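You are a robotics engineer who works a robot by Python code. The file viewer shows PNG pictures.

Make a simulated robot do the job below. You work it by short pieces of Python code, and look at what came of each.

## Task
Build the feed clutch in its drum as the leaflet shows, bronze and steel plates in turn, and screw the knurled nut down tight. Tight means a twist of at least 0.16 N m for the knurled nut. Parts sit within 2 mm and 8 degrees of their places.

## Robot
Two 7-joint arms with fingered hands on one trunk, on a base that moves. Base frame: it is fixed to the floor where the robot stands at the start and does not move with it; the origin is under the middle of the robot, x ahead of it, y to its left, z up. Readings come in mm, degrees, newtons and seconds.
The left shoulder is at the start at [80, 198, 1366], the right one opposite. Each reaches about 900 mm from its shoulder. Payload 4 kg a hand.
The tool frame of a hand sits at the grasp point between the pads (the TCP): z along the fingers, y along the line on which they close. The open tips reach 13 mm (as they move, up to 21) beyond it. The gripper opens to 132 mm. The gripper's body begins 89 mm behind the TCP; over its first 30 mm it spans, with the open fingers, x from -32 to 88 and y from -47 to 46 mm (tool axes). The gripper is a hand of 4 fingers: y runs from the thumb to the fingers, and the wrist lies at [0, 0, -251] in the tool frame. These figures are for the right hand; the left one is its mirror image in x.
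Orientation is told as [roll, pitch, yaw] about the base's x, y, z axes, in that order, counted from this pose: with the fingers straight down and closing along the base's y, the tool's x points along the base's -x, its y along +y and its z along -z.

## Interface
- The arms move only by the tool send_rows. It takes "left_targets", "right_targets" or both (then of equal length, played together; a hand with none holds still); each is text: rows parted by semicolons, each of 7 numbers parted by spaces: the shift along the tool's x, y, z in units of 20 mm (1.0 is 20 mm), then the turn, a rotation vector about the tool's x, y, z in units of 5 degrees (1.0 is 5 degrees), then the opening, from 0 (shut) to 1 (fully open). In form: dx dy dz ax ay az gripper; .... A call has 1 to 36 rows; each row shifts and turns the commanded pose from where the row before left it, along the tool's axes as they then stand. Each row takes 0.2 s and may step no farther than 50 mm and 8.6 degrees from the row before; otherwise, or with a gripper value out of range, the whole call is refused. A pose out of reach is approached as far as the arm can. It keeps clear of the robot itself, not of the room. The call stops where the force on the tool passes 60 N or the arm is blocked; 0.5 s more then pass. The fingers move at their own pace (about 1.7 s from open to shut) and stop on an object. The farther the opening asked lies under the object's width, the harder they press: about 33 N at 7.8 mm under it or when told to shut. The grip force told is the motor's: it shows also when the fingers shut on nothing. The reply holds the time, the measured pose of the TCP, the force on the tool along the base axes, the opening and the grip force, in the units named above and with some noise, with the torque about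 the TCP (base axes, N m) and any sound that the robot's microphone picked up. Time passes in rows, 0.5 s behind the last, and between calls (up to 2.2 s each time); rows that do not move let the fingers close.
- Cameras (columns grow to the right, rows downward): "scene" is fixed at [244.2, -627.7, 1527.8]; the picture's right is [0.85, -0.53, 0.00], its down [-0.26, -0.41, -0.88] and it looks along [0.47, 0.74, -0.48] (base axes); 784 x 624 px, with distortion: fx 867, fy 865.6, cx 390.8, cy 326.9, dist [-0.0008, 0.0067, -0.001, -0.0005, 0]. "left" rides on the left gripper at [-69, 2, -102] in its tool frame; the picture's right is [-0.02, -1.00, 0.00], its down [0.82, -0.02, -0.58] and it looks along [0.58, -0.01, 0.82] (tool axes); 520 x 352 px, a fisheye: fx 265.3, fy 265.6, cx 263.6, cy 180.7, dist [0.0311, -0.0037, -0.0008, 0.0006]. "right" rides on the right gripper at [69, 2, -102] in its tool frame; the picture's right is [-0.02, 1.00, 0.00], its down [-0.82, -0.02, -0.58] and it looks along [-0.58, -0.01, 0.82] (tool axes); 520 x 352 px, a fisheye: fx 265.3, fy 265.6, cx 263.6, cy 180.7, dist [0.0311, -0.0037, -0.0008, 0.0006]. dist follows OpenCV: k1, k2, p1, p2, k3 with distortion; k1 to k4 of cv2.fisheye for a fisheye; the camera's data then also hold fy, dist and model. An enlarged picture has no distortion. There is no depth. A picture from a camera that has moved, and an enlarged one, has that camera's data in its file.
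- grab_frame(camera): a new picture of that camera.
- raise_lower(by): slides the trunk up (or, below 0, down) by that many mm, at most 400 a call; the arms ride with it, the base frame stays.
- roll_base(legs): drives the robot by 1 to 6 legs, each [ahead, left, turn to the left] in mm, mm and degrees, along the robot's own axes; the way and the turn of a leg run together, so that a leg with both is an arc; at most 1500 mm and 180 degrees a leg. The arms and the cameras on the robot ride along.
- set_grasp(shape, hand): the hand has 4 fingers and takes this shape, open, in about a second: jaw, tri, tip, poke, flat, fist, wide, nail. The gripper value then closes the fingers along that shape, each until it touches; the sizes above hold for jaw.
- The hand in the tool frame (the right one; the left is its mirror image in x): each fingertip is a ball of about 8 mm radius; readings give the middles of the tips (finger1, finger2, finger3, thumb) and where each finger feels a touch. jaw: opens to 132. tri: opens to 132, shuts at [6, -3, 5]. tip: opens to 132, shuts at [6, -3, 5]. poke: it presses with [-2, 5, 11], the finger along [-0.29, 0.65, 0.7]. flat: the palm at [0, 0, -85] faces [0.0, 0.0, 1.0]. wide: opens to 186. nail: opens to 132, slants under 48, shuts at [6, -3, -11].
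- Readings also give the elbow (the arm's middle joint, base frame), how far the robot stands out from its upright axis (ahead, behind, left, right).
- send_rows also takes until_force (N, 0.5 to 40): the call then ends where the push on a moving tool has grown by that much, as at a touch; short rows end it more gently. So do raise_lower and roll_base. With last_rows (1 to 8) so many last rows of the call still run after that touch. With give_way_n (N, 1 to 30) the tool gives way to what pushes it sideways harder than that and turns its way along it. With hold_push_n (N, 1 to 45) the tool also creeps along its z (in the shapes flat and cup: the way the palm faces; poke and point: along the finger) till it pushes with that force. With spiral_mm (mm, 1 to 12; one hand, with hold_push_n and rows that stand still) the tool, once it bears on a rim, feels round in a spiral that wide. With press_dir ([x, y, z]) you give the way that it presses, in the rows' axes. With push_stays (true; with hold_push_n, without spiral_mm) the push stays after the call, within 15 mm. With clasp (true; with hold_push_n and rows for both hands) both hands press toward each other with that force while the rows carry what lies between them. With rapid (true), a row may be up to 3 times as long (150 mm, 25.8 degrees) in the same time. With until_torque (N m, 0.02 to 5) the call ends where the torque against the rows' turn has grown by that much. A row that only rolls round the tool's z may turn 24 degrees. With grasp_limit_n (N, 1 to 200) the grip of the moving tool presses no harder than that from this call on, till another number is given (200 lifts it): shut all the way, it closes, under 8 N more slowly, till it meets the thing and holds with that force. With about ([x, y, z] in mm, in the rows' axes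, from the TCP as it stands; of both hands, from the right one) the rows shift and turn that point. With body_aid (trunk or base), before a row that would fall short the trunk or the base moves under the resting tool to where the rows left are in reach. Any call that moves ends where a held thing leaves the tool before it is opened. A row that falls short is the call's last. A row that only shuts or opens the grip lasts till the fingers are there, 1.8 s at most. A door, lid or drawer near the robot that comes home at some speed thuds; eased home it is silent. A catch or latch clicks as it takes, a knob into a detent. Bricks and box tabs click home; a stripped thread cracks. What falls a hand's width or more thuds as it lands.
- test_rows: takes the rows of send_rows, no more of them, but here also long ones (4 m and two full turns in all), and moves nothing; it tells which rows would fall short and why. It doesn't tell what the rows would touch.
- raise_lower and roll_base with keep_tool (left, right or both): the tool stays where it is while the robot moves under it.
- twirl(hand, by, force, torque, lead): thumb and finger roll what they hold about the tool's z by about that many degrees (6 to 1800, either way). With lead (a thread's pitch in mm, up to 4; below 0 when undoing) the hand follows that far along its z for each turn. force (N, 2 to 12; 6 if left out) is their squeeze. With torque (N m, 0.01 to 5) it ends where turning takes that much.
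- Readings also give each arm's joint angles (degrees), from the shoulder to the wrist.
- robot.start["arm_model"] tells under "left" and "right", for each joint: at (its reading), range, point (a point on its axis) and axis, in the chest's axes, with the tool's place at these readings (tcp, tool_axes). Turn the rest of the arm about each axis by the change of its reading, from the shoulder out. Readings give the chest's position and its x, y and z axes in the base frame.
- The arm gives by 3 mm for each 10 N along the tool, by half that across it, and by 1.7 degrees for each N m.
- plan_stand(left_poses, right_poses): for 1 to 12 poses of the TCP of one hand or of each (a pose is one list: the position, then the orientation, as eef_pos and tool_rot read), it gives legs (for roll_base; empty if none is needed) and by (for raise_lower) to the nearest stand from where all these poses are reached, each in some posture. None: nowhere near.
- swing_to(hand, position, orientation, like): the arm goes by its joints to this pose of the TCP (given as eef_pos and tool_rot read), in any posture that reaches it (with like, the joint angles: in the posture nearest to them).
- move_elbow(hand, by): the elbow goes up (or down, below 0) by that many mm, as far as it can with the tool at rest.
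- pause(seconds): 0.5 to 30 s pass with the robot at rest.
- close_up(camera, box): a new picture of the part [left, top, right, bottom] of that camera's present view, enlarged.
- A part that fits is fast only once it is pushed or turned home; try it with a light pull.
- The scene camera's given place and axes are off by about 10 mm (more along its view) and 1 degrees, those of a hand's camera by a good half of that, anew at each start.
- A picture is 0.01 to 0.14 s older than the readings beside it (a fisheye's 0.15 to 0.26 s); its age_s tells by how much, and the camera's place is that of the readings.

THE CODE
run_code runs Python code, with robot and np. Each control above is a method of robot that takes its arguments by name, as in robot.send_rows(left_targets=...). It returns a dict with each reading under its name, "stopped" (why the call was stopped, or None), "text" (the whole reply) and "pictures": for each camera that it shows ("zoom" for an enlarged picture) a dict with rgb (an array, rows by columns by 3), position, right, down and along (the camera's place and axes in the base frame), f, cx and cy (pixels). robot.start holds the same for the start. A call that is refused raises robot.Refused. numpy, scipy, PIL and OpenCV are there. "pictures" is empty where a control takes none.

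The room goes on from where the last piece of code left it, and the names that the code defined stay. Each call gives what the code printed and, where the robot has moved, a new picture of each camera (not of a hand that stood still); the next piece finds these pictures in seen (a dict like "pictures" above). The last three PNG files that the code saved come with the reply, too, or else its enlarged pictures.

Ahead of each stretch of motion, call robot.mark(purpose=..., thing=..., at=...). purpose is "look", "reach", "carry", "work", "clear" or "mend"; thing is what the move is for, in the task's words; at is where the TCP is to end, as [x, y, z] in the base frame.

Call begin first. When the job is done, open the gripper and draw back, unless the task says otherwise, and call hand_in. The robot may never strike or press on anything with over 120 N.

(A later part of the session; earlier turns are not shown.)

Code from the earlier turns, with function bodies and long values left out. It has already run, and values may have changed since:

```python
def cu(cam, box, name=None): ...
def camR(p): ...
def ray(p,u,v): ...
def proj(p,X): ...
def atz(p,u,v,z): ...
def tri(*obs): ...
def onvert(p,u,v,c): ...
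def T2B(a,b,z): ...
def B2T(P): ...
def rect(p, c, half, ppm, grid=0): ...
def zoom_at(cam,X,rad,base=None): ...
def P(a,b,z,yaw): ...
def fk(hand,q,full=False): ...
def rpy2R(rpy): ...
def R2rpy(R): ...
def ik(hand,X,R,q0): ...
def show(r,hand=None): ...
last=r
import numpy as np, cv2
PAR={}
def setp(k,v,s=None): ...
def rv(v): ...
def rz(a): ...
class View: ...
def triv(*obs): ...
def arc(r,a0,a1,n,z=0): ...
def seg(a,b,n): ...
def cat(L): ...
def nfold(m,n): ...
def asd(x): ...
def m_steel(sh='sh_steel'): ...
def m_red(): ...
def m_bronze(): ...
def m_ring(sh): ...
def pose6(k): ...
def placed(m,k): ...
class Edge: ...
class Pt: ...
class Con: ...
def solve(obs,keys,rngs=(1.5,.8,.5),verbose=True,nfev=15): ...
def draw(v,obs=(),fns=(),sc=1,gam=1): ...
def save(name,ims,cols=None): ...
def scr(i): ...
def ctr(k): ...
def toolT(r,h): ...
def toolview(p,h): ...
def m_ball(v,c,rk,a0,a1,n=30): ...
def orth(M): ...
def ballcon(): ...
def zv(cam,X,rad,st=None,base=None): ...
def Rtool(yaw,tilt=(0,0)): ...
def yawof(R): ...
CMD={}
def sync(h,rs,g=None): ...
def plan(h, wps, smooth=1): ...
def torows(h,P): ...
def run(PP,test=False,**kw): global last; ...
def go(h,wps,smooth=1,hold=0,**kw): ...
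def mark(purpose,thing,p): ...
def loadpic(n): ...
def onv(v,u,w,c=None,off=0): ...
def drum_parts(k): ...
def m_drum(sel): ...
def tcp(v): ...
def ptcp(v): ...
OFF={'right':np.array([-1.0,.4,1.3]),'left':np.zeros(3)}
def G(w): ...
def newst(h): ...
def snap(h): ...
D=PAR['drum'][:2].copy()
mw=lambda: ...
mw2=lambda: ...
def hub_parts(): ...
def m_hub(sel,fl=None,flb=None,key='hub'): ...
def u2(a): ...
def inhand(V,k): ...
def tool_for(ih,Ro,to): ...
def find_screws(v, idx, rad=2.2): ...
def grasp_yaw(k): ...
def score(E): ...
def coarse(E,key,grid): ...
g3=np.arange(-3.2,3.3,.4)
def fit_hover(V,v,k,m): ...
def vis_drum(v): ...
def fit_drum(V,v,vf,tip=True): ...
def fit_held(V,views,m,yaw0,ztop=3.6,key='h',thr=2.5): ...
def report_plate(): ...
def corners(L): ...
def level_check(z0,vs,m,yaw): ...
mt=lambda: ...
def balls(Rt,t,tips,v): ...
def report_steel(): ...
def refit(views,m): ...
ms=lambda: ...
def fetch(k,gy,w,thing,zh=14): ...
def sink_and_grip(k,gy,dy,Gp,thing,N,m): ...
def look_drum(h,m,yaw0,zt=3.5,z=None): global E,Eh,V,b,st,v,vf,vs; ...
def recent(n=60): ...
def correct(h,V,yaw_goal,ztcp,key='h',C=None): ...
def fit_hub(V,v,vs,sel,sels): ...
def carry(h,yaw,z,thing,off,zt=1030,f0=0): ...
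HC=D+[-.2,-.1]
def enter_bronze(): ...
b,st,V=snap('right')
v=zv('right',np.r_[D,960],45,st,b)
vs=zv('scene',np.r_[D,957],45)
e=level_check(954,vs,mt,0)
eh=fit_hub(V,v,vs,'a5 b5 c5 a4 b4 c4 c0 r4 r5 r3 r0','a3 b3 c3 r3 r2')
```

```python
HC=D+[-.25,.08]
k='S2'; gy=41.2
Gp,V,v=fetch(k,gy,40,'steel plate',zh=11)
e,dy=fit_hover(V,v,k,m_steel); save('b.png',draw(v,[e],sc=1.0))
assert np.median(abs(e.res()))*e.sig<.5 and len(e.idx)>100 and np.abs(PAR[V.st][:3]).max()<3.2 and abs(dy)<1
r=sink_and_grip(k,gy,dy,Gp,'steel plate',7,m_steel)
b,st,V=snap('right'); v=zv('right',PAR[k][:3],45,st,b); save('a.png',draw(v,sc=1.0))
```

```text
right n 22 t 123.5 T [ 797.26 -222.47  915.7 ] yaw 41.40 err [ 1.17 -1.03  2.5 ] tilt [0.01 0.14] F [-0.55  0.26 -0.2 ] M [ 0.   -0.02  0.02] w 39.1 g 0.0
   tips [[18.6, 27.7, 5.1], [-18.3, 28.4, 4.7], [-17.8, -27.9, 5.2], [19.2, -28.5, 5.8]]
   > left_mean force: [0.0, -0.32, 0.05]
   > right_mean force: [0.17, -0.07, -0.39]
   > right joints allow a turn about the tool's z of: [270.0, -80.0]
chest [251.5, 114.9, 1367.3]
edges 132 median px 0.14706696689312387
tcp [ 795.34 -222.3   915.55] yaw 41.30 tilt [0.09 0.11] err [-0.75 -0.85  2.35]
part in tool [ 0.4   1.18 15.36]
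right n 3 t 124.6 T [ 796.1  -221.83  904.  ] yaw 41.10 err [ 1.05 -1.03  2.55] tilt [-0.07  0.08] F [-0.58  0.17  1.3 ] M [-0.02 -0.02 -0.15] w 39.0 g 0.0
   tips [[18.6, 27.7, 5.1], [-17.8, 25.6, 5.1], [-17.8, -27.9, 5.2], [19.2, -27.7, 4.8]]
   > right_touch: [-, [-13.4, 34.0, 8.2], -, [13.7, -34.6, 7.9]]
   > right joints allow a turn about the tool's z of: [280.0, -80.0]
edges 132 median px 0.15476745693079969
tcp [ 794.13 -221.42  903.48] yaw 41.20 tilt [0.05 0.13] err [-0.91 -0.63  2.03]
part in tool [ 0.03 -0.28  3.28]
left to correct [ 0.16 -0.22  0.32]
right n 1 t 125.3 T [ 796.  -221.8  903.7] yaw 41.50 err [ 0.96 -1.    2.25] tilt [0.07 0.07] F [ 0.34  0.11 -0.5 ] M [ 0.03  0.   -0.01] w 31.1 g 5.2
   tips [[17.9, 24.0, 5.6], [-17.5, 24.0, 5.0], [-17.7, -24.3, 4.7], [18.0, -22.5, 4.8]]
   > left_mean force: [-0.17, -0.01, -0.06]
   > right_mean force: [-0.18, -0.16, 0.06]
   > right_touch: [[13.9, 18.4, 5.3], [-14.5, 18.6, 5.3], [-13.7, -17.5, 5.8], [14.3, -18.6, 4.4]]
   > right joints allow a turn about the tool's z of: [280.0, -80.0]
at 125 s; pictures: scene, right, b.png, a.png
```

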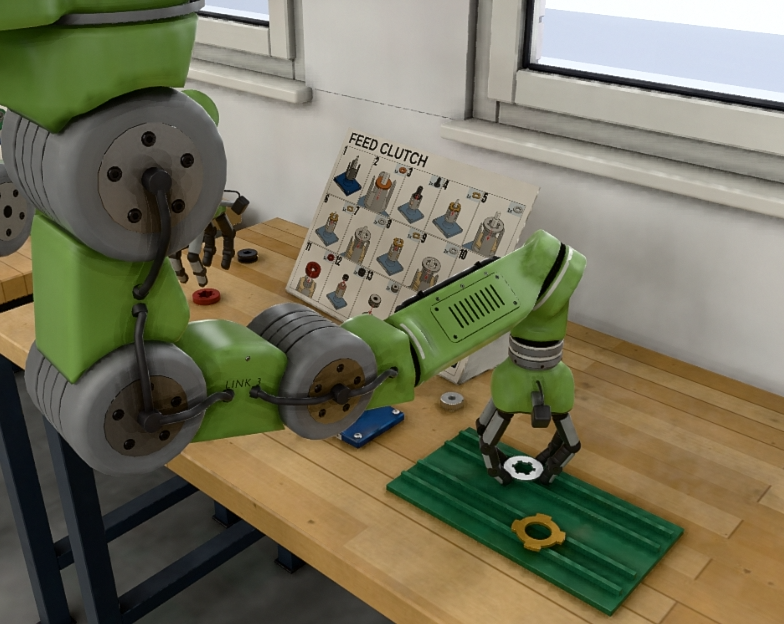

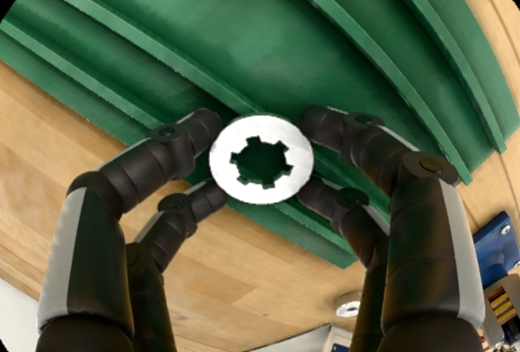

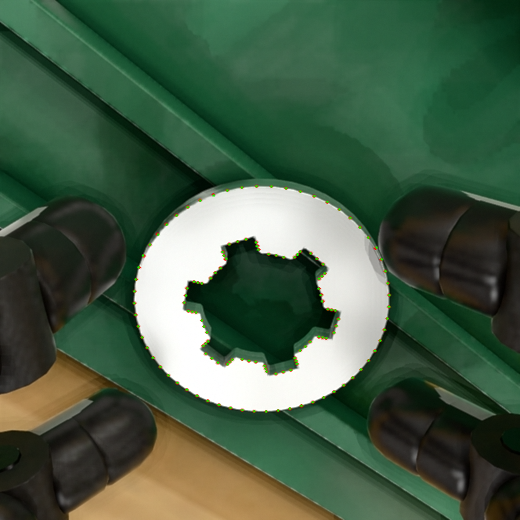

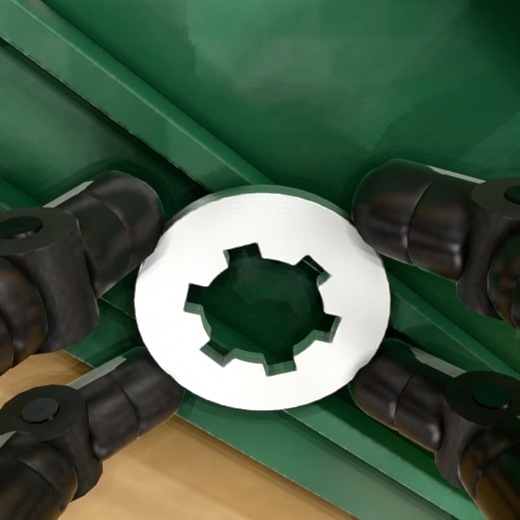

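```python
r=carry('right',-45.7,984,'steel plate',[-.9,-1.0,1.3],f0=.1)
look_drum('right',m_steel,29); print('from hub',PAR['h'][:2]-HC)
```

```text
right n 23 t 130.1 T [752.64  30.42 984.7 ] yaw -45.30 err [-0.96 -0.75  2.  ] tilt [ 0.21 -0.07] F [-0.77 -0.51 -0.8 ] M [-0.01 -0.01  0.  ] w 31.0 g 6.7
   tips [[17.4, 22.1, 5.3], [-18.0, 23.4, 4.4], [-17.9, -23.2, 4.5], [19.0, -22.4, 4.3]]
   > left_mean force: [-0.05, -0.07, -0.49]
   > right_mean force: [-0.16, 0.18, -0.24]
   > right_touch: [[15.4, 18.0, 5.1], [-15.1, 18.4, 4.4], [-14.6, -18.4, 5.5], [14.8, -17.7, 4.8]]
   > right joints allow a turn about the tool's z of: [140.0, -220.0]
drum fit [(42, 0.56), (42, 0.54), (14, 0.19)]
tcp [751.36  30.25 984.05] yaw -45.50 tilt [ 0.25 -0.11] err [-2.24 -0.92  1.35]
held fit [(125, 0.33), (64, 0.65)] pose [752.16  30.06 981.82  26.06   0.17  -0.26] +- [0.04 0.03 0.04 0.19 0.15 0.15] offset [-0.54 -0.11] top under tcp 2.23
from hub [-0.29 -0.19]
at 130 s; pictures: scene, right, a.png
```

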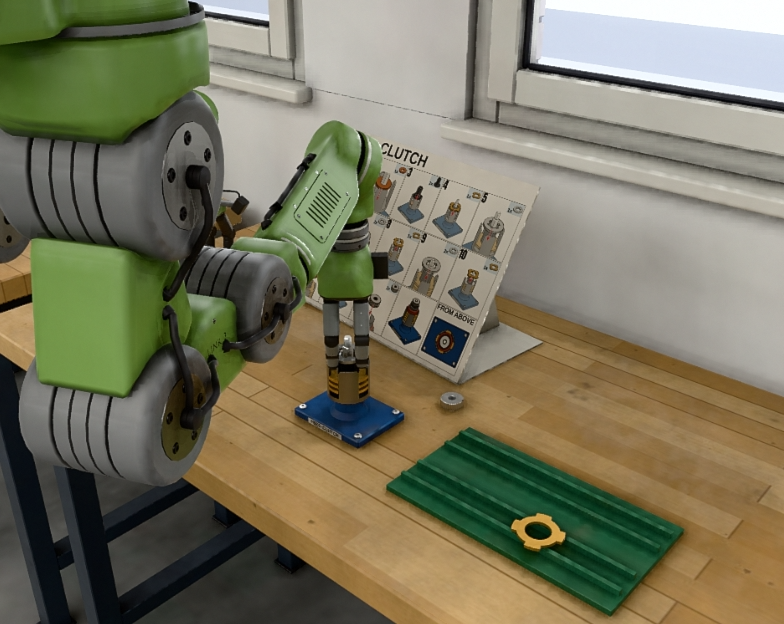

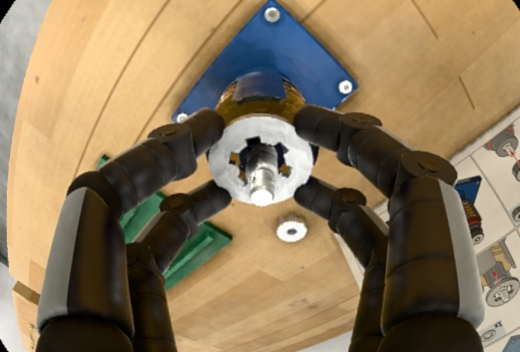

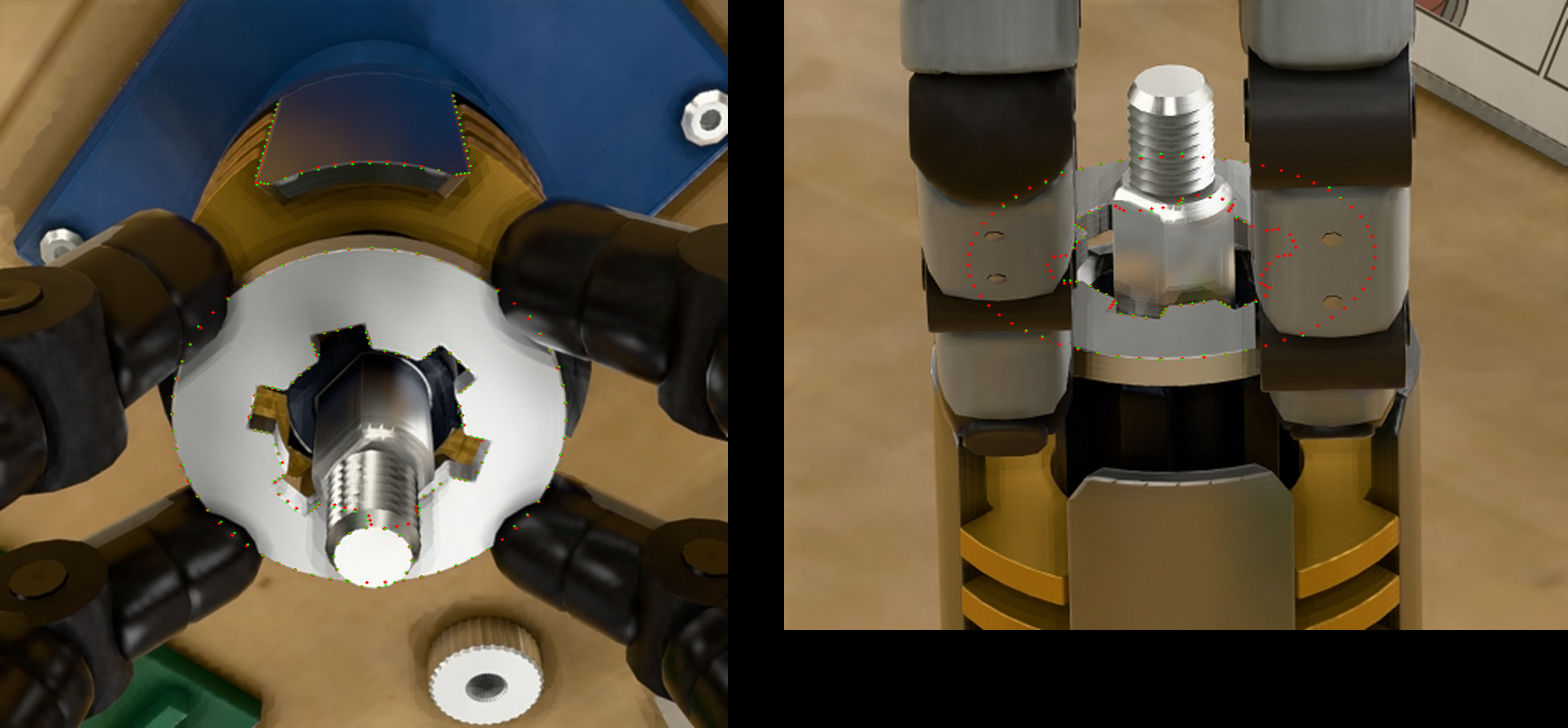

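```python
pn,Rn=correct('right',V,28.3,981.4,C=HC)
mark('carry','steel plate',np.r_[HC,975.8])
r=go('right',[(pn,Rn,None,1.4)],smooth=0,until_force=1.5,hold=1)
look_drum('right',m_steel,28.3,2.3); d=PAR['h'][:2]-HC; print('from hub',d)
if not r['stopped'] and np.abs(d).max()<.9 and np.abs(PAR['h'][4:]).max()<1.5:
    p=CMD['right']['p']-np.r_[d*.75,0]
    r=go('right',[(p-[0,0,.3],None,None,1),(p-[0,0,3],None,None,.9)],smooth=0,until_force=1.5,hold=1)
    look_drum('right',m_steel,28.3,2.3); print('from hub',PAR['h'][:2]-HC)
```

```text
right n 3 t 131.2 T [754.24  32.36 981.4 ] yaw -43.40 err [0.36 1.02 1.35] tilt [ 0.01 -0.28] F [-0.11 -0.38 -0.4 ] M [-0.01  0.01 -0.01] w 30.8 g 6.5
   tips [[17.7, 21.2, 3.9], [-18.0, 23.4, 4.4], [-17.9, -23.2, 4.5], [19.0, -22.4, 4.3]]
   > right_touch: [[15.0, 17.9, 4.7], [-15.4, 17.5, 4.5], [-15.0, -18.9, 5.1], [15.0, -18.1, 5.0]]
   > right joints allow a turn about the tool's z of: [150.0, -220.0]
drum fit [(42, 0.51), (39, 0.48), (14, 0.21)]
tcp [752.36  30.59 981.66] yaw -43.59 tilt [ 0.14 -0.21] err [-1.52 -0.75  1.62]
held fit [(125, 0.44), (65, 0.76)] pose [753.13  30.42 979.43  27.72  -0.11   0.06] +- [0.04 0.03 0.04 0.2  0.15 0.15] offset [0.43 0.25] top under tcp 2.23
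from hub [0.68 0.17]
right n 5 t 133.5 T [751.67  31.01 979.3 ] yaw -43.40 err [-1.7  -0.2   2.25] tilt [ 0.01 -0.28] F [1.03 0.33 0.3 ] M [-0.02  0.03  0.  ] w 30.7 g 6.5
   tips [[17.9, 22.0, 5.3], [-17.8, 22.9, 5.3], [-18.5, -22.5, 4.8], [19.0, -22.4, 4.3]]
   > right_touch: [[15.2, 18.1, 4.9], [-15.1, 18.6, 5.3], [-15.4, -18.4, 4.7], [14.9, -18.4, 5.2]]
   > right joints allow a turn about the tool's z of: [150.0, -220.0]
drum fit [(41, 0.46), (34, 0.58), (14, 0.11)]
tcp [751.32  30.   978.87] yaw -43.46 tilt [ 0.22 -0.23] err [-2.04 -1.21  1.82]
held fit [(121, 0.4), (62, 0.6)] pose [752.28  29.95 976.49  27.91  -0.66   0.14] +- [0.04 0.03 0.04 0.2  0.16 0.14] offset [-0.42 -0.22] top under tcp 2.38
from hub [-0.17 -0.3 ]
at 133 s; pictures: scene, right, a.png
```

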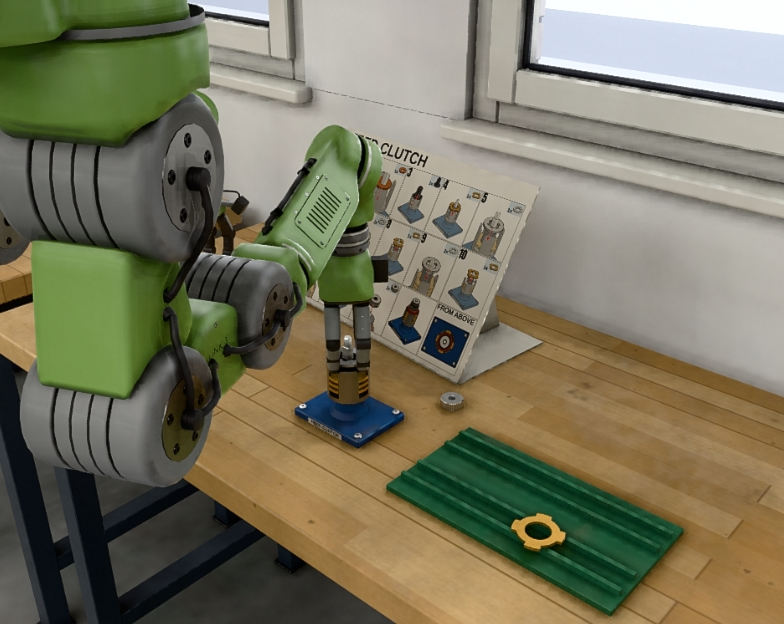

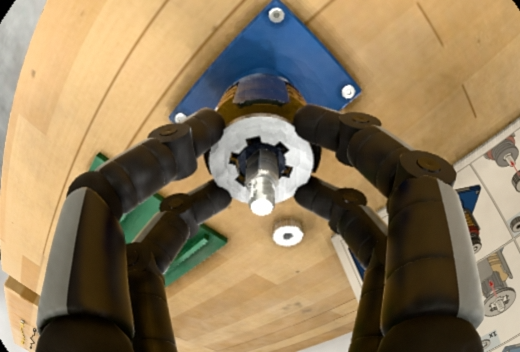

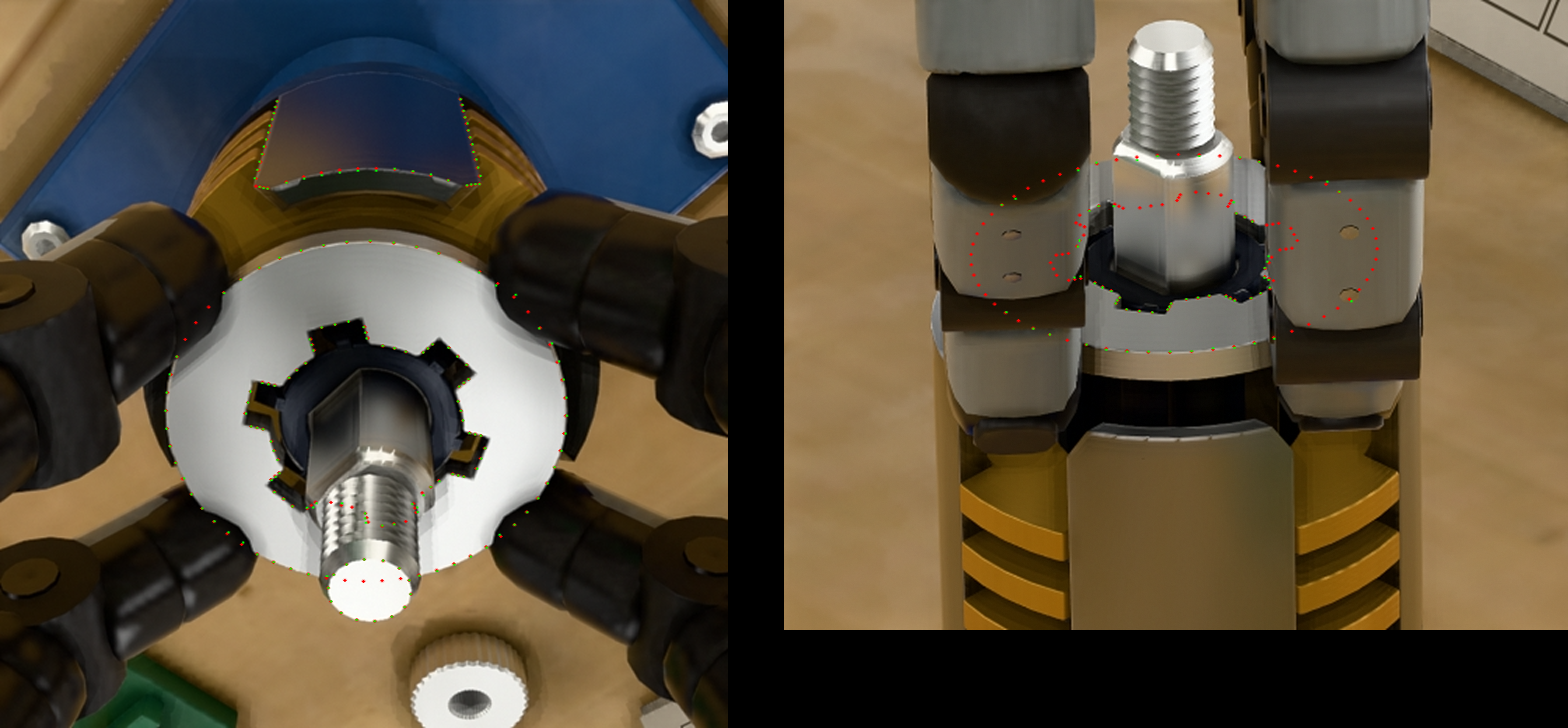

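```python
p=CMD['right']['p']+[.08,.18,0]
r=go('right',[(p-[0,0,3.3],None,None,.85)],smooth=0,until_force=2.5,hold=1)
look_drum('right',m_steel,28.3,2.3); print('from hub',PAR['h'][:2]-HC)
```

```text
right n 5 t 135.0 T [752.24  30.85 975.7 ] yaw -43.40 err [-1.2  -0.54  1.95] tilt [ 0.01 -0.28] F [1.86 2.48 0.3 ] M [ 0.03 -0.01  0.  ] w 30.2 g 6.9
   tips [[17.9, 22.0, 5.3], [-17.8, 22.9, 5.3], [-18.5, -22.5, 4.8], [19.0, -22.4, 4.3]]
   > right_touch: [[15.1, 17.3, 5.2], [-15.8, 19.1, 4.3], [-15.1, -18.8, 4.9], [15.0, -18.2, 5.2]]
   > right joints allow a turn about the tool's z of: [150.0, -220.0]
drum fit [(42, 0.49), (37, 0.52), (14, 0.12)]
tcp [751.55  29.7  975.45] yaw -43.56 tilt [ 0.15 -0.25] err [-1.9  -1.69  1.7 ]
held fit [(128, 0.38), (52, 0.56)] pose [752.48  29.82 973.23  28.54   0.1   -0.15] +- [0.04 0.03 0.05 0.2  0.19 0.15] offset [-0.22 -0.35] top under tcp 2.22
from hub [ 0.03 -0.43]
at 135 s; pictures: scene, right, a.png
```

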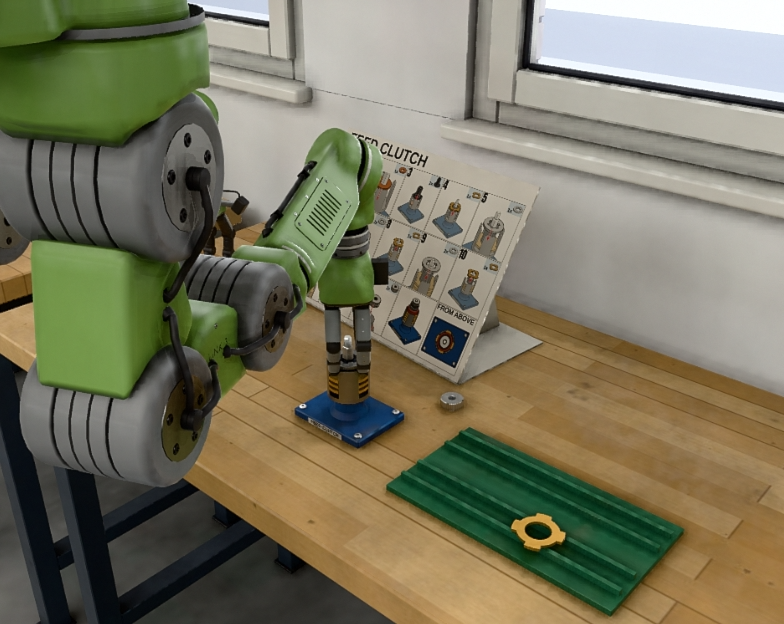

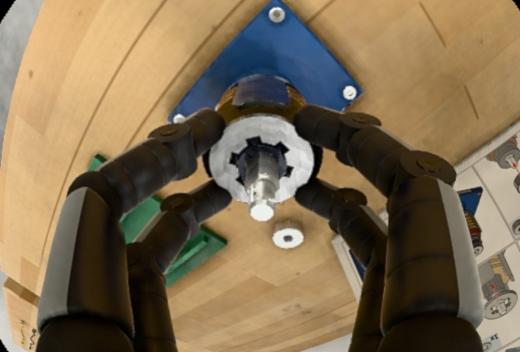

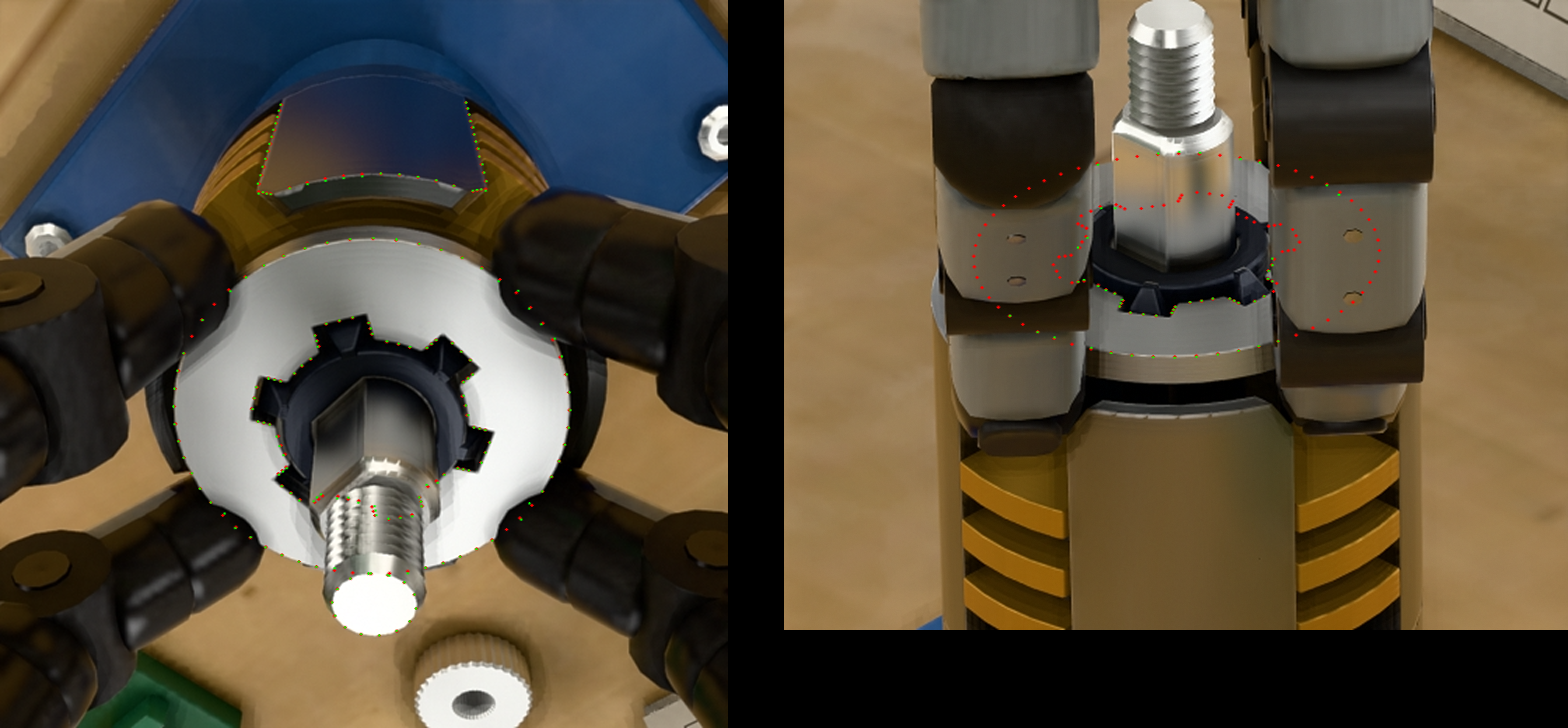

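```python
p=CMD['right']['p']+[.25,.4,0]; R_=CMD['right']['R']
mark('clear','steel plate',np.r_[D,975.4])
r=run({'right':[(p,R_,0),(p,R_,0),(p,R_,G(46))]})
b,st,V=snap('right'); v=zv('right',np.r_[D,962],45,st,b); vs=zv('scene',np.r_[D,957],45)
e=level_check(958,vs,ms,0)
save('a.png',[draw(v,sc=1.2,gam=.8),draw(vs,[e])])
```

```text
right n 3 t 136.7 T [752.13  30.46 975.7 ] yaw -43.40 err [-1.56 -1.33  1.95] tilt [ 0.01 -0.28] F [-0.47  1.28 -0.3 ] M [-0.04  0.01 -0.01] w 46.4 g 0.1
   tips [[17.5, 30.8, 4.0], [-17.7, 30.0, 4.3], [-17.7, -30.8, 5.3], [18.9, -29.9, 5.2]]
   > left_mean force: [-0.21, -0.09, 0.03]
   > right_mean force: [0.1, 0.63, 0.05]
   > right joints allow a turn about the tool's z of: [150.0, -220.0]
top plate [752.7   30.17 958.17  -0.     0.69   0.1 ] 10
at 137 s; pictures: scene, right, a.png
```

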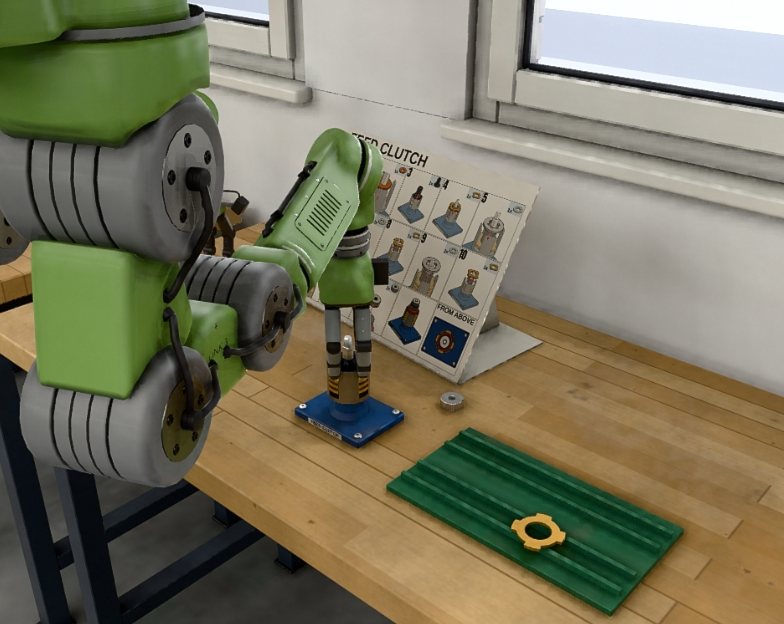

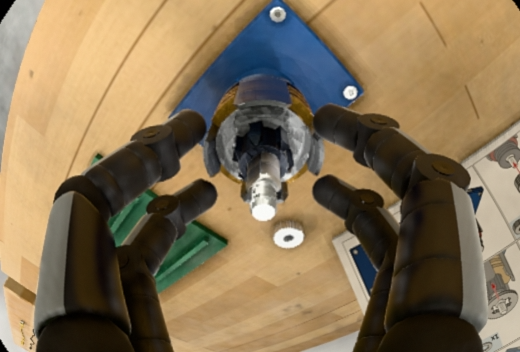

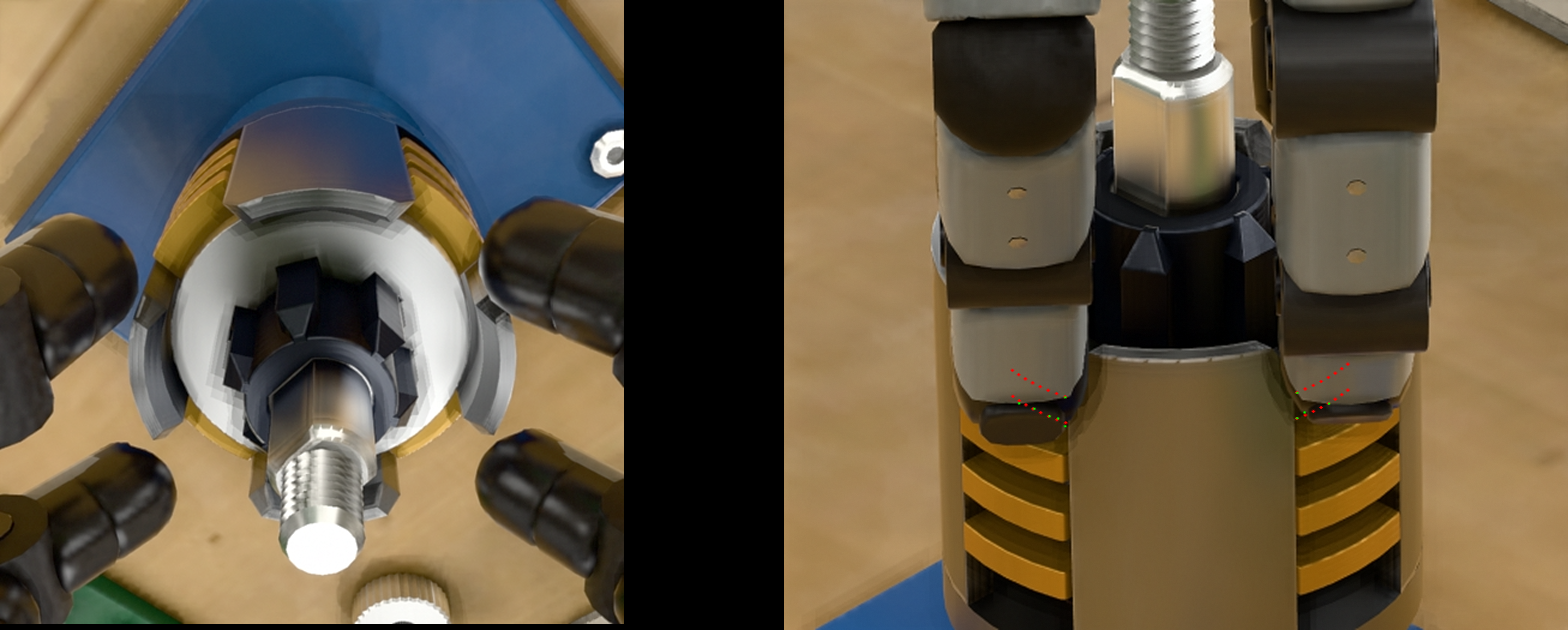

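```python
Eo=[Edge(v,m_drum(vis_drum(v)),thr=2.5),Edge(v,m_drum({'tip':(-180,180)}),thr=2.5,sig=1),Edge(v,m_drum({0:'top',2:'top'}),thr=2.5)]
coarse(Eo,V.st,{0:g3,1:g3}); _=solve(Eo,[V.st],rngs=(.8,.5,.35),verbose=False)
e=level_check(958,v,lambda:cat([arc(23.4,a-14,a+14,10) for a in (0,90,180,270)]),0); save('c.png',draw(v,[e]))
assert abs(PAR['q'][2]-958)<1.3 and np.abs(PAR['q'][4:]).max()<2
k='B3'; gy=-26
Gp,V,v=fetch(k,gy,55,'bronze plate')
e,dy=fit_hover(V,v,k,m_bronze); save('b.png',draw(v,[e],sc=1.0))
assert np.median(abs(e.res()))*e.sig<.5 and len(e.idx)>100 and np.abs(PAR[V.st][:3]).max()<3.2 and abs(dy)<1
r=sink_and_grip(k,gy,dy,Gp,'bronze plate',7,m_bronze)
b,st,V=snap('right'); v=zv('right',PAR[k][:3],45,st,b); save('a.png',draw(v,sc=1.0))
```

```text
top plate [752.47  30.14 957.89  -0.    -0.14  -0.22] 40
right n 18 t 141.3 T [ 713.49 -295.51  916.8 ] yaw -25.70 err [ 1.01 -0.59  0.6 ] tilt [ 0.27 -0.13] F [-0.17 -0.58  0.5 ] M [-0.03 -0.01 -0.03] w 54.8 g 0.0
   tips [[17.9, 35.1, 5.9], [-17.9, 34.3, 4.7], [-17.7, -34.8, 4.6], [19.6, -34.9, 5.5]]
   > left_mean force: [0.2, 0.24, 0.14]
   > right_mean force: [0.15, -0.04, 0.11]
   > right joints allow a turn about the tool's z of: [210.0, -160.0]
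chest [252.0, 114.0, 1361.5]
edges 119 median px 0.15891087112996988
tcp [ 711.19 -295.7   917.85] yaw -25.87 tilt [ 0.23 -0.  ] err [-1.29 -0.77  1.65]
part in tool [ 0.77  0.26 17.75]
right n 4 t 142.4 T [ 712.88 -295.44  904.3 ] yaw -25.70 err [ 0.92 -1.09  2.15] tilt [ 0.27 -0.13] F [-0.99  0.91 -1.  ] M [0.03 0.   0.02] w 54.8 g 0.1
   tips [[17.9, 35.1, 5.9], [-17.9, 34.3, 4.7], [-17.7, -34.8, 4.6], [19.6, -34.9, 5.5]]
   > right joints allow a turn about the tool's z of: [220.0, -160.0]
edges 120 median px 0.1689696315404559
tcp [ 711.42 -295.19  905.03] yaw -25.82 tilt [ 0.29 -0.07] err [-0.54 -0.84  2.88]
part in tool [ 0.73 -0.27  4.93]
left to correct [-0.75  0.07 -1.23]
right n 2 t 143.7 T [ 712.73 -294.88  903.5 ] yaw -25.70 err [ 1.51 -0.59  2.21] tilt [ 0.27 -0.13] F [-1.02 -0.64 -0.1 ] M [-0.05  0.05 -0.03] w 43.7 g 7.4
   tips [[18.0, 29.4, 5.6], [-17.9, 29.3, 4.8], [-17.8, -28.3, 5.7], [18.9, -28.2, 4.9]]
   > right_touch: [[15.5, 24.0, 5.3], [-15.4, 24.2, 4.9], [-14.9, -24.8, 5.3], [15.7, -24.0, 5.7]]
   > right joints allow a turn about the tool's z of: [220.0, -160.0]
at 144 s; pictures: scene, right, c.png, b.png, a.png
```

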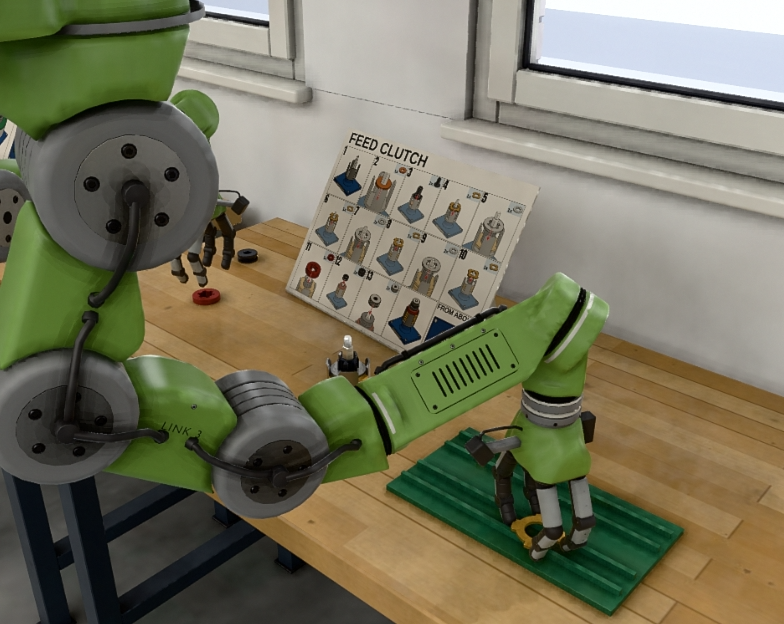

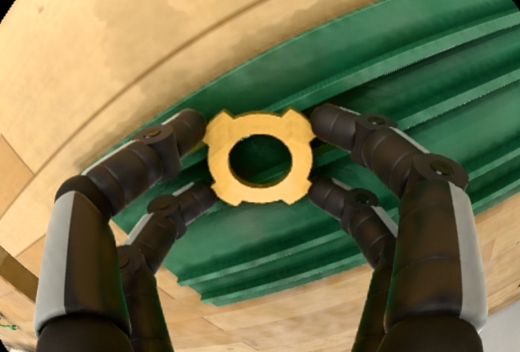

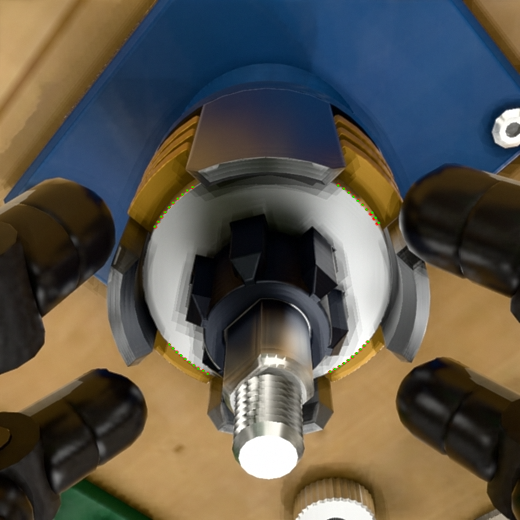

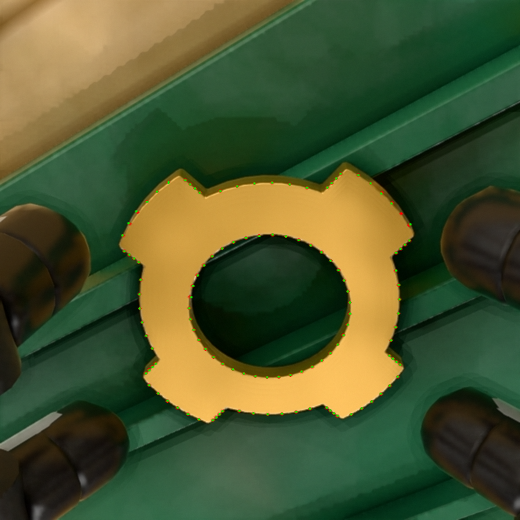

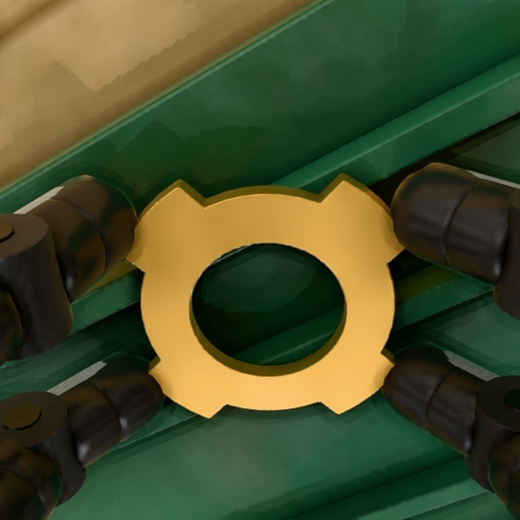

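```python
import inspect
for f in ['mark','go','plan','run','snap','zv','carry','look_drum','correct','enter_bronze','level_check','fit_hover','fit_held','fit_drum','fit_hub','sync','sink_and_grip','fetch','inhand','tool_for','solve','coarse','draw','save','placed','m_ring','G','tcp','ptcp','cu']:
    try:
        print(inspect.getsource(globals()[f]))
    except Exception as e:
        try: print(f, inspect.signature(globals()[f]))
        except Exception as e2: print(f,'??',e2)
print({h:(np.round(CMD[h][0],1),round(yawof(CMD[h][1]),1),CMD[h][2]) for h in CMD})
print(OFF)
```

```text
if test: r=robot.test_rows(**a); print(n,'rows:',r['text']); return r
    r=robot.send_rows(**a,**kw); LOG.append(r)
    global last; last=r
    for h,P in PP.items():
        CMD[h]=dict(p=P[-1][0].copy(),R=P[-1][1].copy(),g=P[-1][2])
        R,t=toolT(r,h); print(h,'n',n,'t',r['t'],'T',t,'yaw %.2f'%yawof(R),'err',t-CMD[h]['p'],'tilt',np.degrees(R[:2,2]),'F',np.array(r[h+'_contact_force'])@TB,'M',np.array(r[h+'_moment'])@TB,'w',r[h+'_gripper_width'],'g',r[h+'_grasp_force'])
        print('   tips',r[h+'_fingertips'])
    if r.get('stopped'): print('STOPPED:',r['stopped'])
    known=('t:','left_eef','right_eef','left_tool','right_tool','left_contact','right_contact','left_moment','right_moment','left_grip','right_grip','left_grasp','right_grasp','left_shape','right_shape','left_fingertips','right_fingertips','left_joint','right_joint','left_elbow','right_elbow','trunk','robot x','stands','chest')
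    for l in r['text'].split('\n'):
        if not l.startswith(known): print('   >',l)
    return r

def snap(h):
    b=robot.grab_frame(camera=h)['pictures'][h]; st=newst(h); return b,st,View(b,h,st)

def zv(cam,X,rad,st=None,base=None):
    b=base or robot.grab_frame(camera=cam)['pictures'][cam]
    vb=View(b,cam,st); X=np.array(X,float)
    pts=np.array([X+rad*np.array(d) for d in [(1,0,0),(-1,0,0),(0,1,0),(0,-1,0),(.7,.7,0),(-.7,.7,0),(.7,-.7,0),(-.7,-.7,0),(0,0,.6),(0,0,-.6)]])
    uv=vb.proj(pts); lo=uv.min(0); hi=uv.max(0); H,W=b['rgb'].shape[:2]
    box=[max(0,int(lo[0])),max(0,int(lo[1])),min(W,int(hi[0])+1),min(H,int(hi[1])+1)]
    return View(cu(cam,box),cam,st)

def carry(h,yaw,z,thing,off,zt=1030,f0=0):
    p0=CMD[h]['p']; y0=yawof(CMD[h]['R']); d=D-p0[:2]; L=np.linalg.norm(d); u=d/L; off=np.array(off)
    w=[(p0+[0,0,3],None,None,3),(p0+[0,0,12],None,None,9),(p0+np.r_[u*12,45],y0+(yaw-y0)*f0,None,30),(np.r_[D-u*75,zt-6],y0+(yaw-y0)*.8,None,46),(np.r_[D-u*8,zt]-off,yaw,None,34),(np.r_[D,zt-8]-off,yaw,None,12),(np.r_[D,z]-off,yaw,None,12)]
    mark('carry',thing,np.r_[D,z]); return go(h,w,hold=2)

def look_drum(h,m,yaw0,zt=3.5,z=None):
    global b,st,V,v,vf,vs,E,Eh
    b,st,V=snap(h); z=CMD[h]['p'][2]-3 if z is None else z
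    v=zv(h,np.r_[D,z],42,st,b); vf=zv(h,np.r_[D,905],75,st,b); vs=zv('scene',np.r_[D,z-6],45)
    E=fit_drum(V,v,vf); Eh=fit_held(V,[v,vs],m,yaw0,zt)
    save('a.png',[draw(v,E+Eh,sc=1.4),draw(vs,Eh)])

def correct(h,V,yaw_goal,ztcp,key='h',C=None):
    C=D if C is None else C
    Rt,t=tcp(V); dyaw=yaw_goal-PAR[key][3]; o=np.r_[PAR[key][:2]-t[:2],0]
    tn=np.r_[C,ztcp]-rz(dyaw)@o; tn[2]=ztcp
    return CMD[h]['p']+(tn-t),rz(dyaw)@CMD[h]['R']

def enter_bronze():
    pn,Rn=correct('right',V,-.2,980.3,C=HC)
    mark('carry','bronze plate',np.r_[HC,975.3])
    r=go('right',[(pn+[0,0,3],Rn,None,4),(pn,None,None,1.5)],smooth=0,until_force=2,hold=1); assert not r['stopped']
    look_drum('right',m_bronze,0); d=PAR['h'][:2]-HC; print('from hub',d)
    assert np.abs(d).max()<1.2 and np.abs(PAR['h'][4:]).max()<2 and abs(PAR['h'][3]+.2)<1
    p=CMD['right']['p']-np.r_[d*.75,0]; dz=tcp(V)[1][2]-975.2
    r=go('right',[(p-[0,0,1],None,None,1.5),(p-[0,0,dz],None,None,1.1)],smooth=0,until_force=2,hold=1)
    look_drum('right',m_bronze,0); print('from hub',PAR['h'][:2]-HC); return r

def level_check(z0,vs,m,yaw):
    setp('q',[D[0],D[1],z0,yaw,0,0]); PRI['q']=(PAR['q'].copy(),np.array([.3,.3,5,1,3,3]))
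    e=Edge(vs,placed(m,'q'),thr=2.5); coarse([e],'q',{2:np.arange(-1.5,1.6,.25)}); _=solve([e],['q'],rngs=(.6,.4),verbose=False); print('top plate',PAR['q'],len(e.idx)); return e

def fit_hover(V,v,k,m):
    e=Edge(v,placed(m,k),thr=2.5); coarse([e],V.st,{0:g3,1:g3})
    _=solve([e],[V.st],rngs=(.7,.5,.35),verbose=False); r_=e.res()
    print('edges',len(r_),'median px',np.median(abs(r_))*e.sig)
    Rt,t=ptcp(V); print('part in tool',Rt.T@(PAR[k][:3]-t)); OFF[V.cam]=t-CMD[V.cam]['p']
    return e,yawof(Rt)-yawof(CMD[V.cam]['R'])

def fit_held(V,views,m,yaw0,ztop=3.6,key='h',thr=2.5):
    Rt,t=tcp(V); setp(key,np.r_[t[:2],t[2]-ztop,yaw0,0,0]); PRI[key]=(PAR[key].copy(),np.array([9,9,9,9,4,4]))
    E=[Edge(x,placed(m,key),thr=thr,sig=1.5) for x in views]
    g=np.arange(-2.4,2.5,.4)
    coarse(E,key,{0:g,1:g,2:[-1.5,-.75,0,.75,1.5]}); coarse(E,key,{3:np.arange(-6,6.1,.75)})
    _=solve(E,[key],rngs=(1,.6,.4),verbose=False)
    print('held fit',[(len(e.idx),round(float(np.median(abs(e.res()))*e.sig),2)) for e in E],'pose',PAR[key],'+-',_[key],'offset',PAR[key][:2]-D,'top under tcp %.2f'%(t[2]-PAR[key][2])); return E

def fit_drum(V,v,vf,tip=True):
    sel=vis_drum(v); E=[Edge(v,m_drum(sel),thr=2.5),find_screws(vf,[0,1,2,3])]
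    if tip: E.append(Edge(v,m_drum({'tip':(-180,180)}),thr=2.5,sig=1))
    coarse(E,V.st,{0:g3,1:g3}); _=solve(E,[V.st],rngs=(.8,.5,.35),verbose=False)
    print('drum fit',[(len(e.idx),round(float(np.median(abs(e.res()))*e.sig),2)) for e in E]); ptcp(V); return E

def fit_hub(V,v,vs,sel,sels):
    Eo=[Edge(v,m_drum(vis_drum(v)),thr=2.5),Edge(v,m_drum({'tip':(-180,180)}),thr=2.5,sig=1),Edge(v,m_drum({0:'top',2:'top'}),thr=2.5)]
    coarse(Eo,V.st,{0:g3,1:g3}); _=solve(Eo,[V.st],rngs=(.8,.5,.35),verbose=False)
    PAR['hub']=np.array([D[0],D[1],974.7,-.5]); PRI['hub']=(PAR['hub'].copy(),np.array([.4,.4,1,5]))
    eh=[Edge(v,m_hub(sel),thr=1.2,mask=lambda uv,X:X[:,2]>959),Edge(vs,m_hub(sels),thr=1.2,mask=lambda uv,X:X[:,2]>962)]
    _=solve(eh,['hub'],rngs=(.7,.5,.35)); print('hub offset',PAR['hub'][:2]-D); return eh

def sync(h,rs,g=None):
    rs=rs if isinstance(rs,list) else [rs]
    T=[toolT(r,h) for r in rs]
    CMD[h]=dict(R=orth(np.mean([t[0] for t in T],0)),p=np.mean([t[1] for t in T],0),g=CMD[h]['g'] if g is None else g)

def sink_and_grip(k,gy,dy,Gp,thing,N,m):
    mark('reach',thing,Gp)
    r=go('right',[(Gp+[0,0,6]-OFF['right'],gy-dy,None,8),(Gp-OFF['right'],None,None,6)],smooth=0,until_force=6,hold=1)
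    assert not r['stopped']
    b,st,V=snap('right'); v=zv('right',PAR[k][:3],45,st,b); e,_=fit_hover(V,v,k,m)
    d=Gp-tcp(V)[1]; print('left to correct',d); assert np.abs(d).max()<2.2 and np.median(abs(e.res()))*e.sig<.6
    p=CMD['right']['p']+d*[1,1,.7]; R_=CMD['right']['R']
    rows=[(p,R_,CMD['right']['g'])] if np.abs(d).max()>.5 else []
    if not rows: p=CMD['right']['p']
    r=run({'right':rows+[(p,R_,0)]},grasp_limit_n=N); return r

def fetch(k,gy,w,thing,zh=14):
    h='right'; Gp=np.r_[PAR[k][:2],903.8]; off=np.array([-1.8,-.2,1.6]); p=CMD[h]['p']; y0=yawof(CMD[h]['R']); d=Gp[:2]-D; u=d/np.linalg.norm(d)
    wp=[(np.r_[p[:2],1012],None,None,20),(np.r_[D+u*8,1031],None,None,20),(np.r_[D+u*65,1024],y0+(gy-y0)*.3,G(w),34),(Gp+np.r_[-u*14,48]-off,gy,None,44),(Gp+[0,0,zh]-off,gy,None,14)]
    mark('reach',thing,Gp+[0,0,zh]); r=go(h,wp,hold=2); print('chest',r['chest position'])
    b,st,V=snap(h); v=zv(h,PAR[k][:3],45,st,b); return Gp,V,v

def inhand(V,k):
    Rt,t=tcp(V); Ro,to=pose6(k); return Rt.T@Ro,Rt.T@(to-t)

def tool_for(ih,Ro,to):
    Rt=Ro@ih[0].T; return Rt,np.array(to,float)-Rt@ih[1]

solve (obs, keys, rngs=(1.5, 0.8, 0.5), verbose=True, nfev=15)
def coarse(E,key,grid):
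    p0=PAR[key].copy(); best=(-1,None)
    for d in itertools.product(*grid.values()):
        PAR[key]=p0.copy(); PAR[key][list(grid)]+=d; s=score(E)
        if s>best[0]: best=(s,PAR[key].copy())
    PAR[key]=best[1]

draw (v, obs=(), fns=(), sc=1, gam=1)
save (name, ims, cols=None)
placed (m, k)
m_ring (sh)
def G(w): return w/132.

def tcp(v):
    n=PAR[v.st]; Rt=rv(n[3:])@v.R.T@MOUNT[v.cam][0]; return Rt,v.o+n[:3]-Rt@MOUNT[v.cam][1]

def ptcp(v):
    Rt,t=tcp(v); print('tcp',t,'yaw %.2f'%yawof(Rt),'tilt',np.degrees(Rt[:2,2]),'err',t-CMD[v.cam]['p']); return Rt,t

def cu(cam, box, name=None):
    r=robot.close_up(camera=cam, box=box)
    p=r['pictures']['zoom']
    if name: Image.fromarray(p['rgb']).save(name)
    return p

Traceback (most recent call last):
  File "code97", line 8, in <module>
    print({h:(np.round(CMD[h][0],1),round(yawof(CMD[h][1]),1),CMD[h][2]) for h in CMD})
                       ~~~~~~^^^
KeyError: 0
at 144 s; pictures: none, as the robot has not moved
```

```python
print({h:(np.round(CMD[h]['p'],1),round(yawof(CMD[h]['R']),1),CMD[h]['g']) for h in CMD})
print(OFF); print(last['text'])
```

```text
{'right': (array([ 711.2, -294.3,  901.3]), np.float64(-26.1), 0), 'left': (array([851., 464., 940.]), np.float64(-68.8), 0.42424242424242425)}
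{'right': array([-0.54, -0.84,  2.88]), 'left': array([-1.1,  0. , -0.3])}
t: 143.7
left_eef_pos: [690.5, 680.2, 939.6]
left_tool_rot: [0.0, 0.3, -53.1]
left_contact_force: [-0.7, -0.6, 0.4]
left_moment: [0.0, 0.01, -0.01]
left_gripper_width: 56.0
left_grasp_force: 0.0
left_shape: jaw
left_fingertips: [[-17.6, 36.4, 4.8], [17.2, 34.8, 5.7], [17.9, -36.1, 4.7], [-18.4, -36.0, 4.7]]
left_joint angles: [24.8, 23.4, 48.0, 26.1, 40.9, -120.3, 37.5]
left_elbow: [453.4, 478.2, 1185.6]
right_eef_pos: [766.4, -87.0, 903.5]
right_tool_rot: [0.0, -0.3, -9.7]
right_contact_force: [-0.8, -0.9, -0.1]
right_moment: [-0.06, 0.03, -0.03]
right_gripper_width: 43.7
right_grasp_force: 7.4
right_shape: tip
right_fingertips: [[18.0, 29.4, 5.6], [-17.9, 29.3, 4.8], [-17.8, -28.3, 5.7], [18.9, -28.2, 4.9]]
right_touch: [[15.5, 24.0, 5.3], [-15.4, 24.2, 4.9], [-14.9, -24.8, 5.3], [15.7, -24.0, 5.7]]
right_joint angles: [20.5, -22.4, 68.2, 58.7, 48.0, -131.3, -37.3]
right_elbow: [460.7, -63.6, 1114.0]
right joints allow a turn about the tool's z of: [220.0, -160.0]
trunk travel left (down, up): [-771.0, 69.0]
robot x, y, heading: [249.6, 113.5, 15.5]
stands out: [651.0, 275.0, 483.0, 403.0]
chest position: [252.1, 114.0, 1361.5]
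chest axes: [[0.9632, 0.2687, -0.0025], [-0.2687, 0.9632, -0.0004], [0.0023, 0.001, 1.0]]
at 144 s; pictures: none, as the robot has not moved
```

```python
r=carry('right',-45.2,987,'bronze plate',[-1.5,-1.0,1.3]); look_drum('right',m_bronze,0)
```

```text
right n 20 t 147.8 T [753.19  30.89 987.5 ] yaw -44.80 err [-1.01 -0.28  1.8 ] tilt [ 0.21 -0.07] F [ 0.41  1.44 -0.6 ] M [0.01 0.02 0.02] w 43.2 g 7.5
   tips [[18.0, 29.4, 5.6], [-17.9, 29.3, 4.8], [-17.8, -28.3, 5.7], [18.9, -28.2, 4.9]]
   > left_mean force: [0.58, 0.42, 0.19]
   > right_mean force: [0.61, -0.08, -0.68]
   > right_touch: [[15.4, 24.2, 5.1], [-14.9, 24.5, 4.6], [-15.9, -25.3, 5.2], [15.4, -24.0, 4.8]]
   > right joints allow a turn about the tool's z of: [140.0, -220.0]
drum fit [(42, 0.62), (39, 0.66), (14, 0.1)]
tcp [752.15  30.62 987.14] yaw -45.04 tilt [ 0.19 -0.18] err [-2.05 -0.55  1.44]
held fit [(112, 0.48), (45, 0.97)] pose [752.57  30.16 983.37  -0.38  -0.06  -0.38] +- [0.05 0.04 0.05 0.12 0.14 0.14] offset [-0.13 -0.02] top under tcp 3.77
at 148 s; pictures: scene, right, a.png
```

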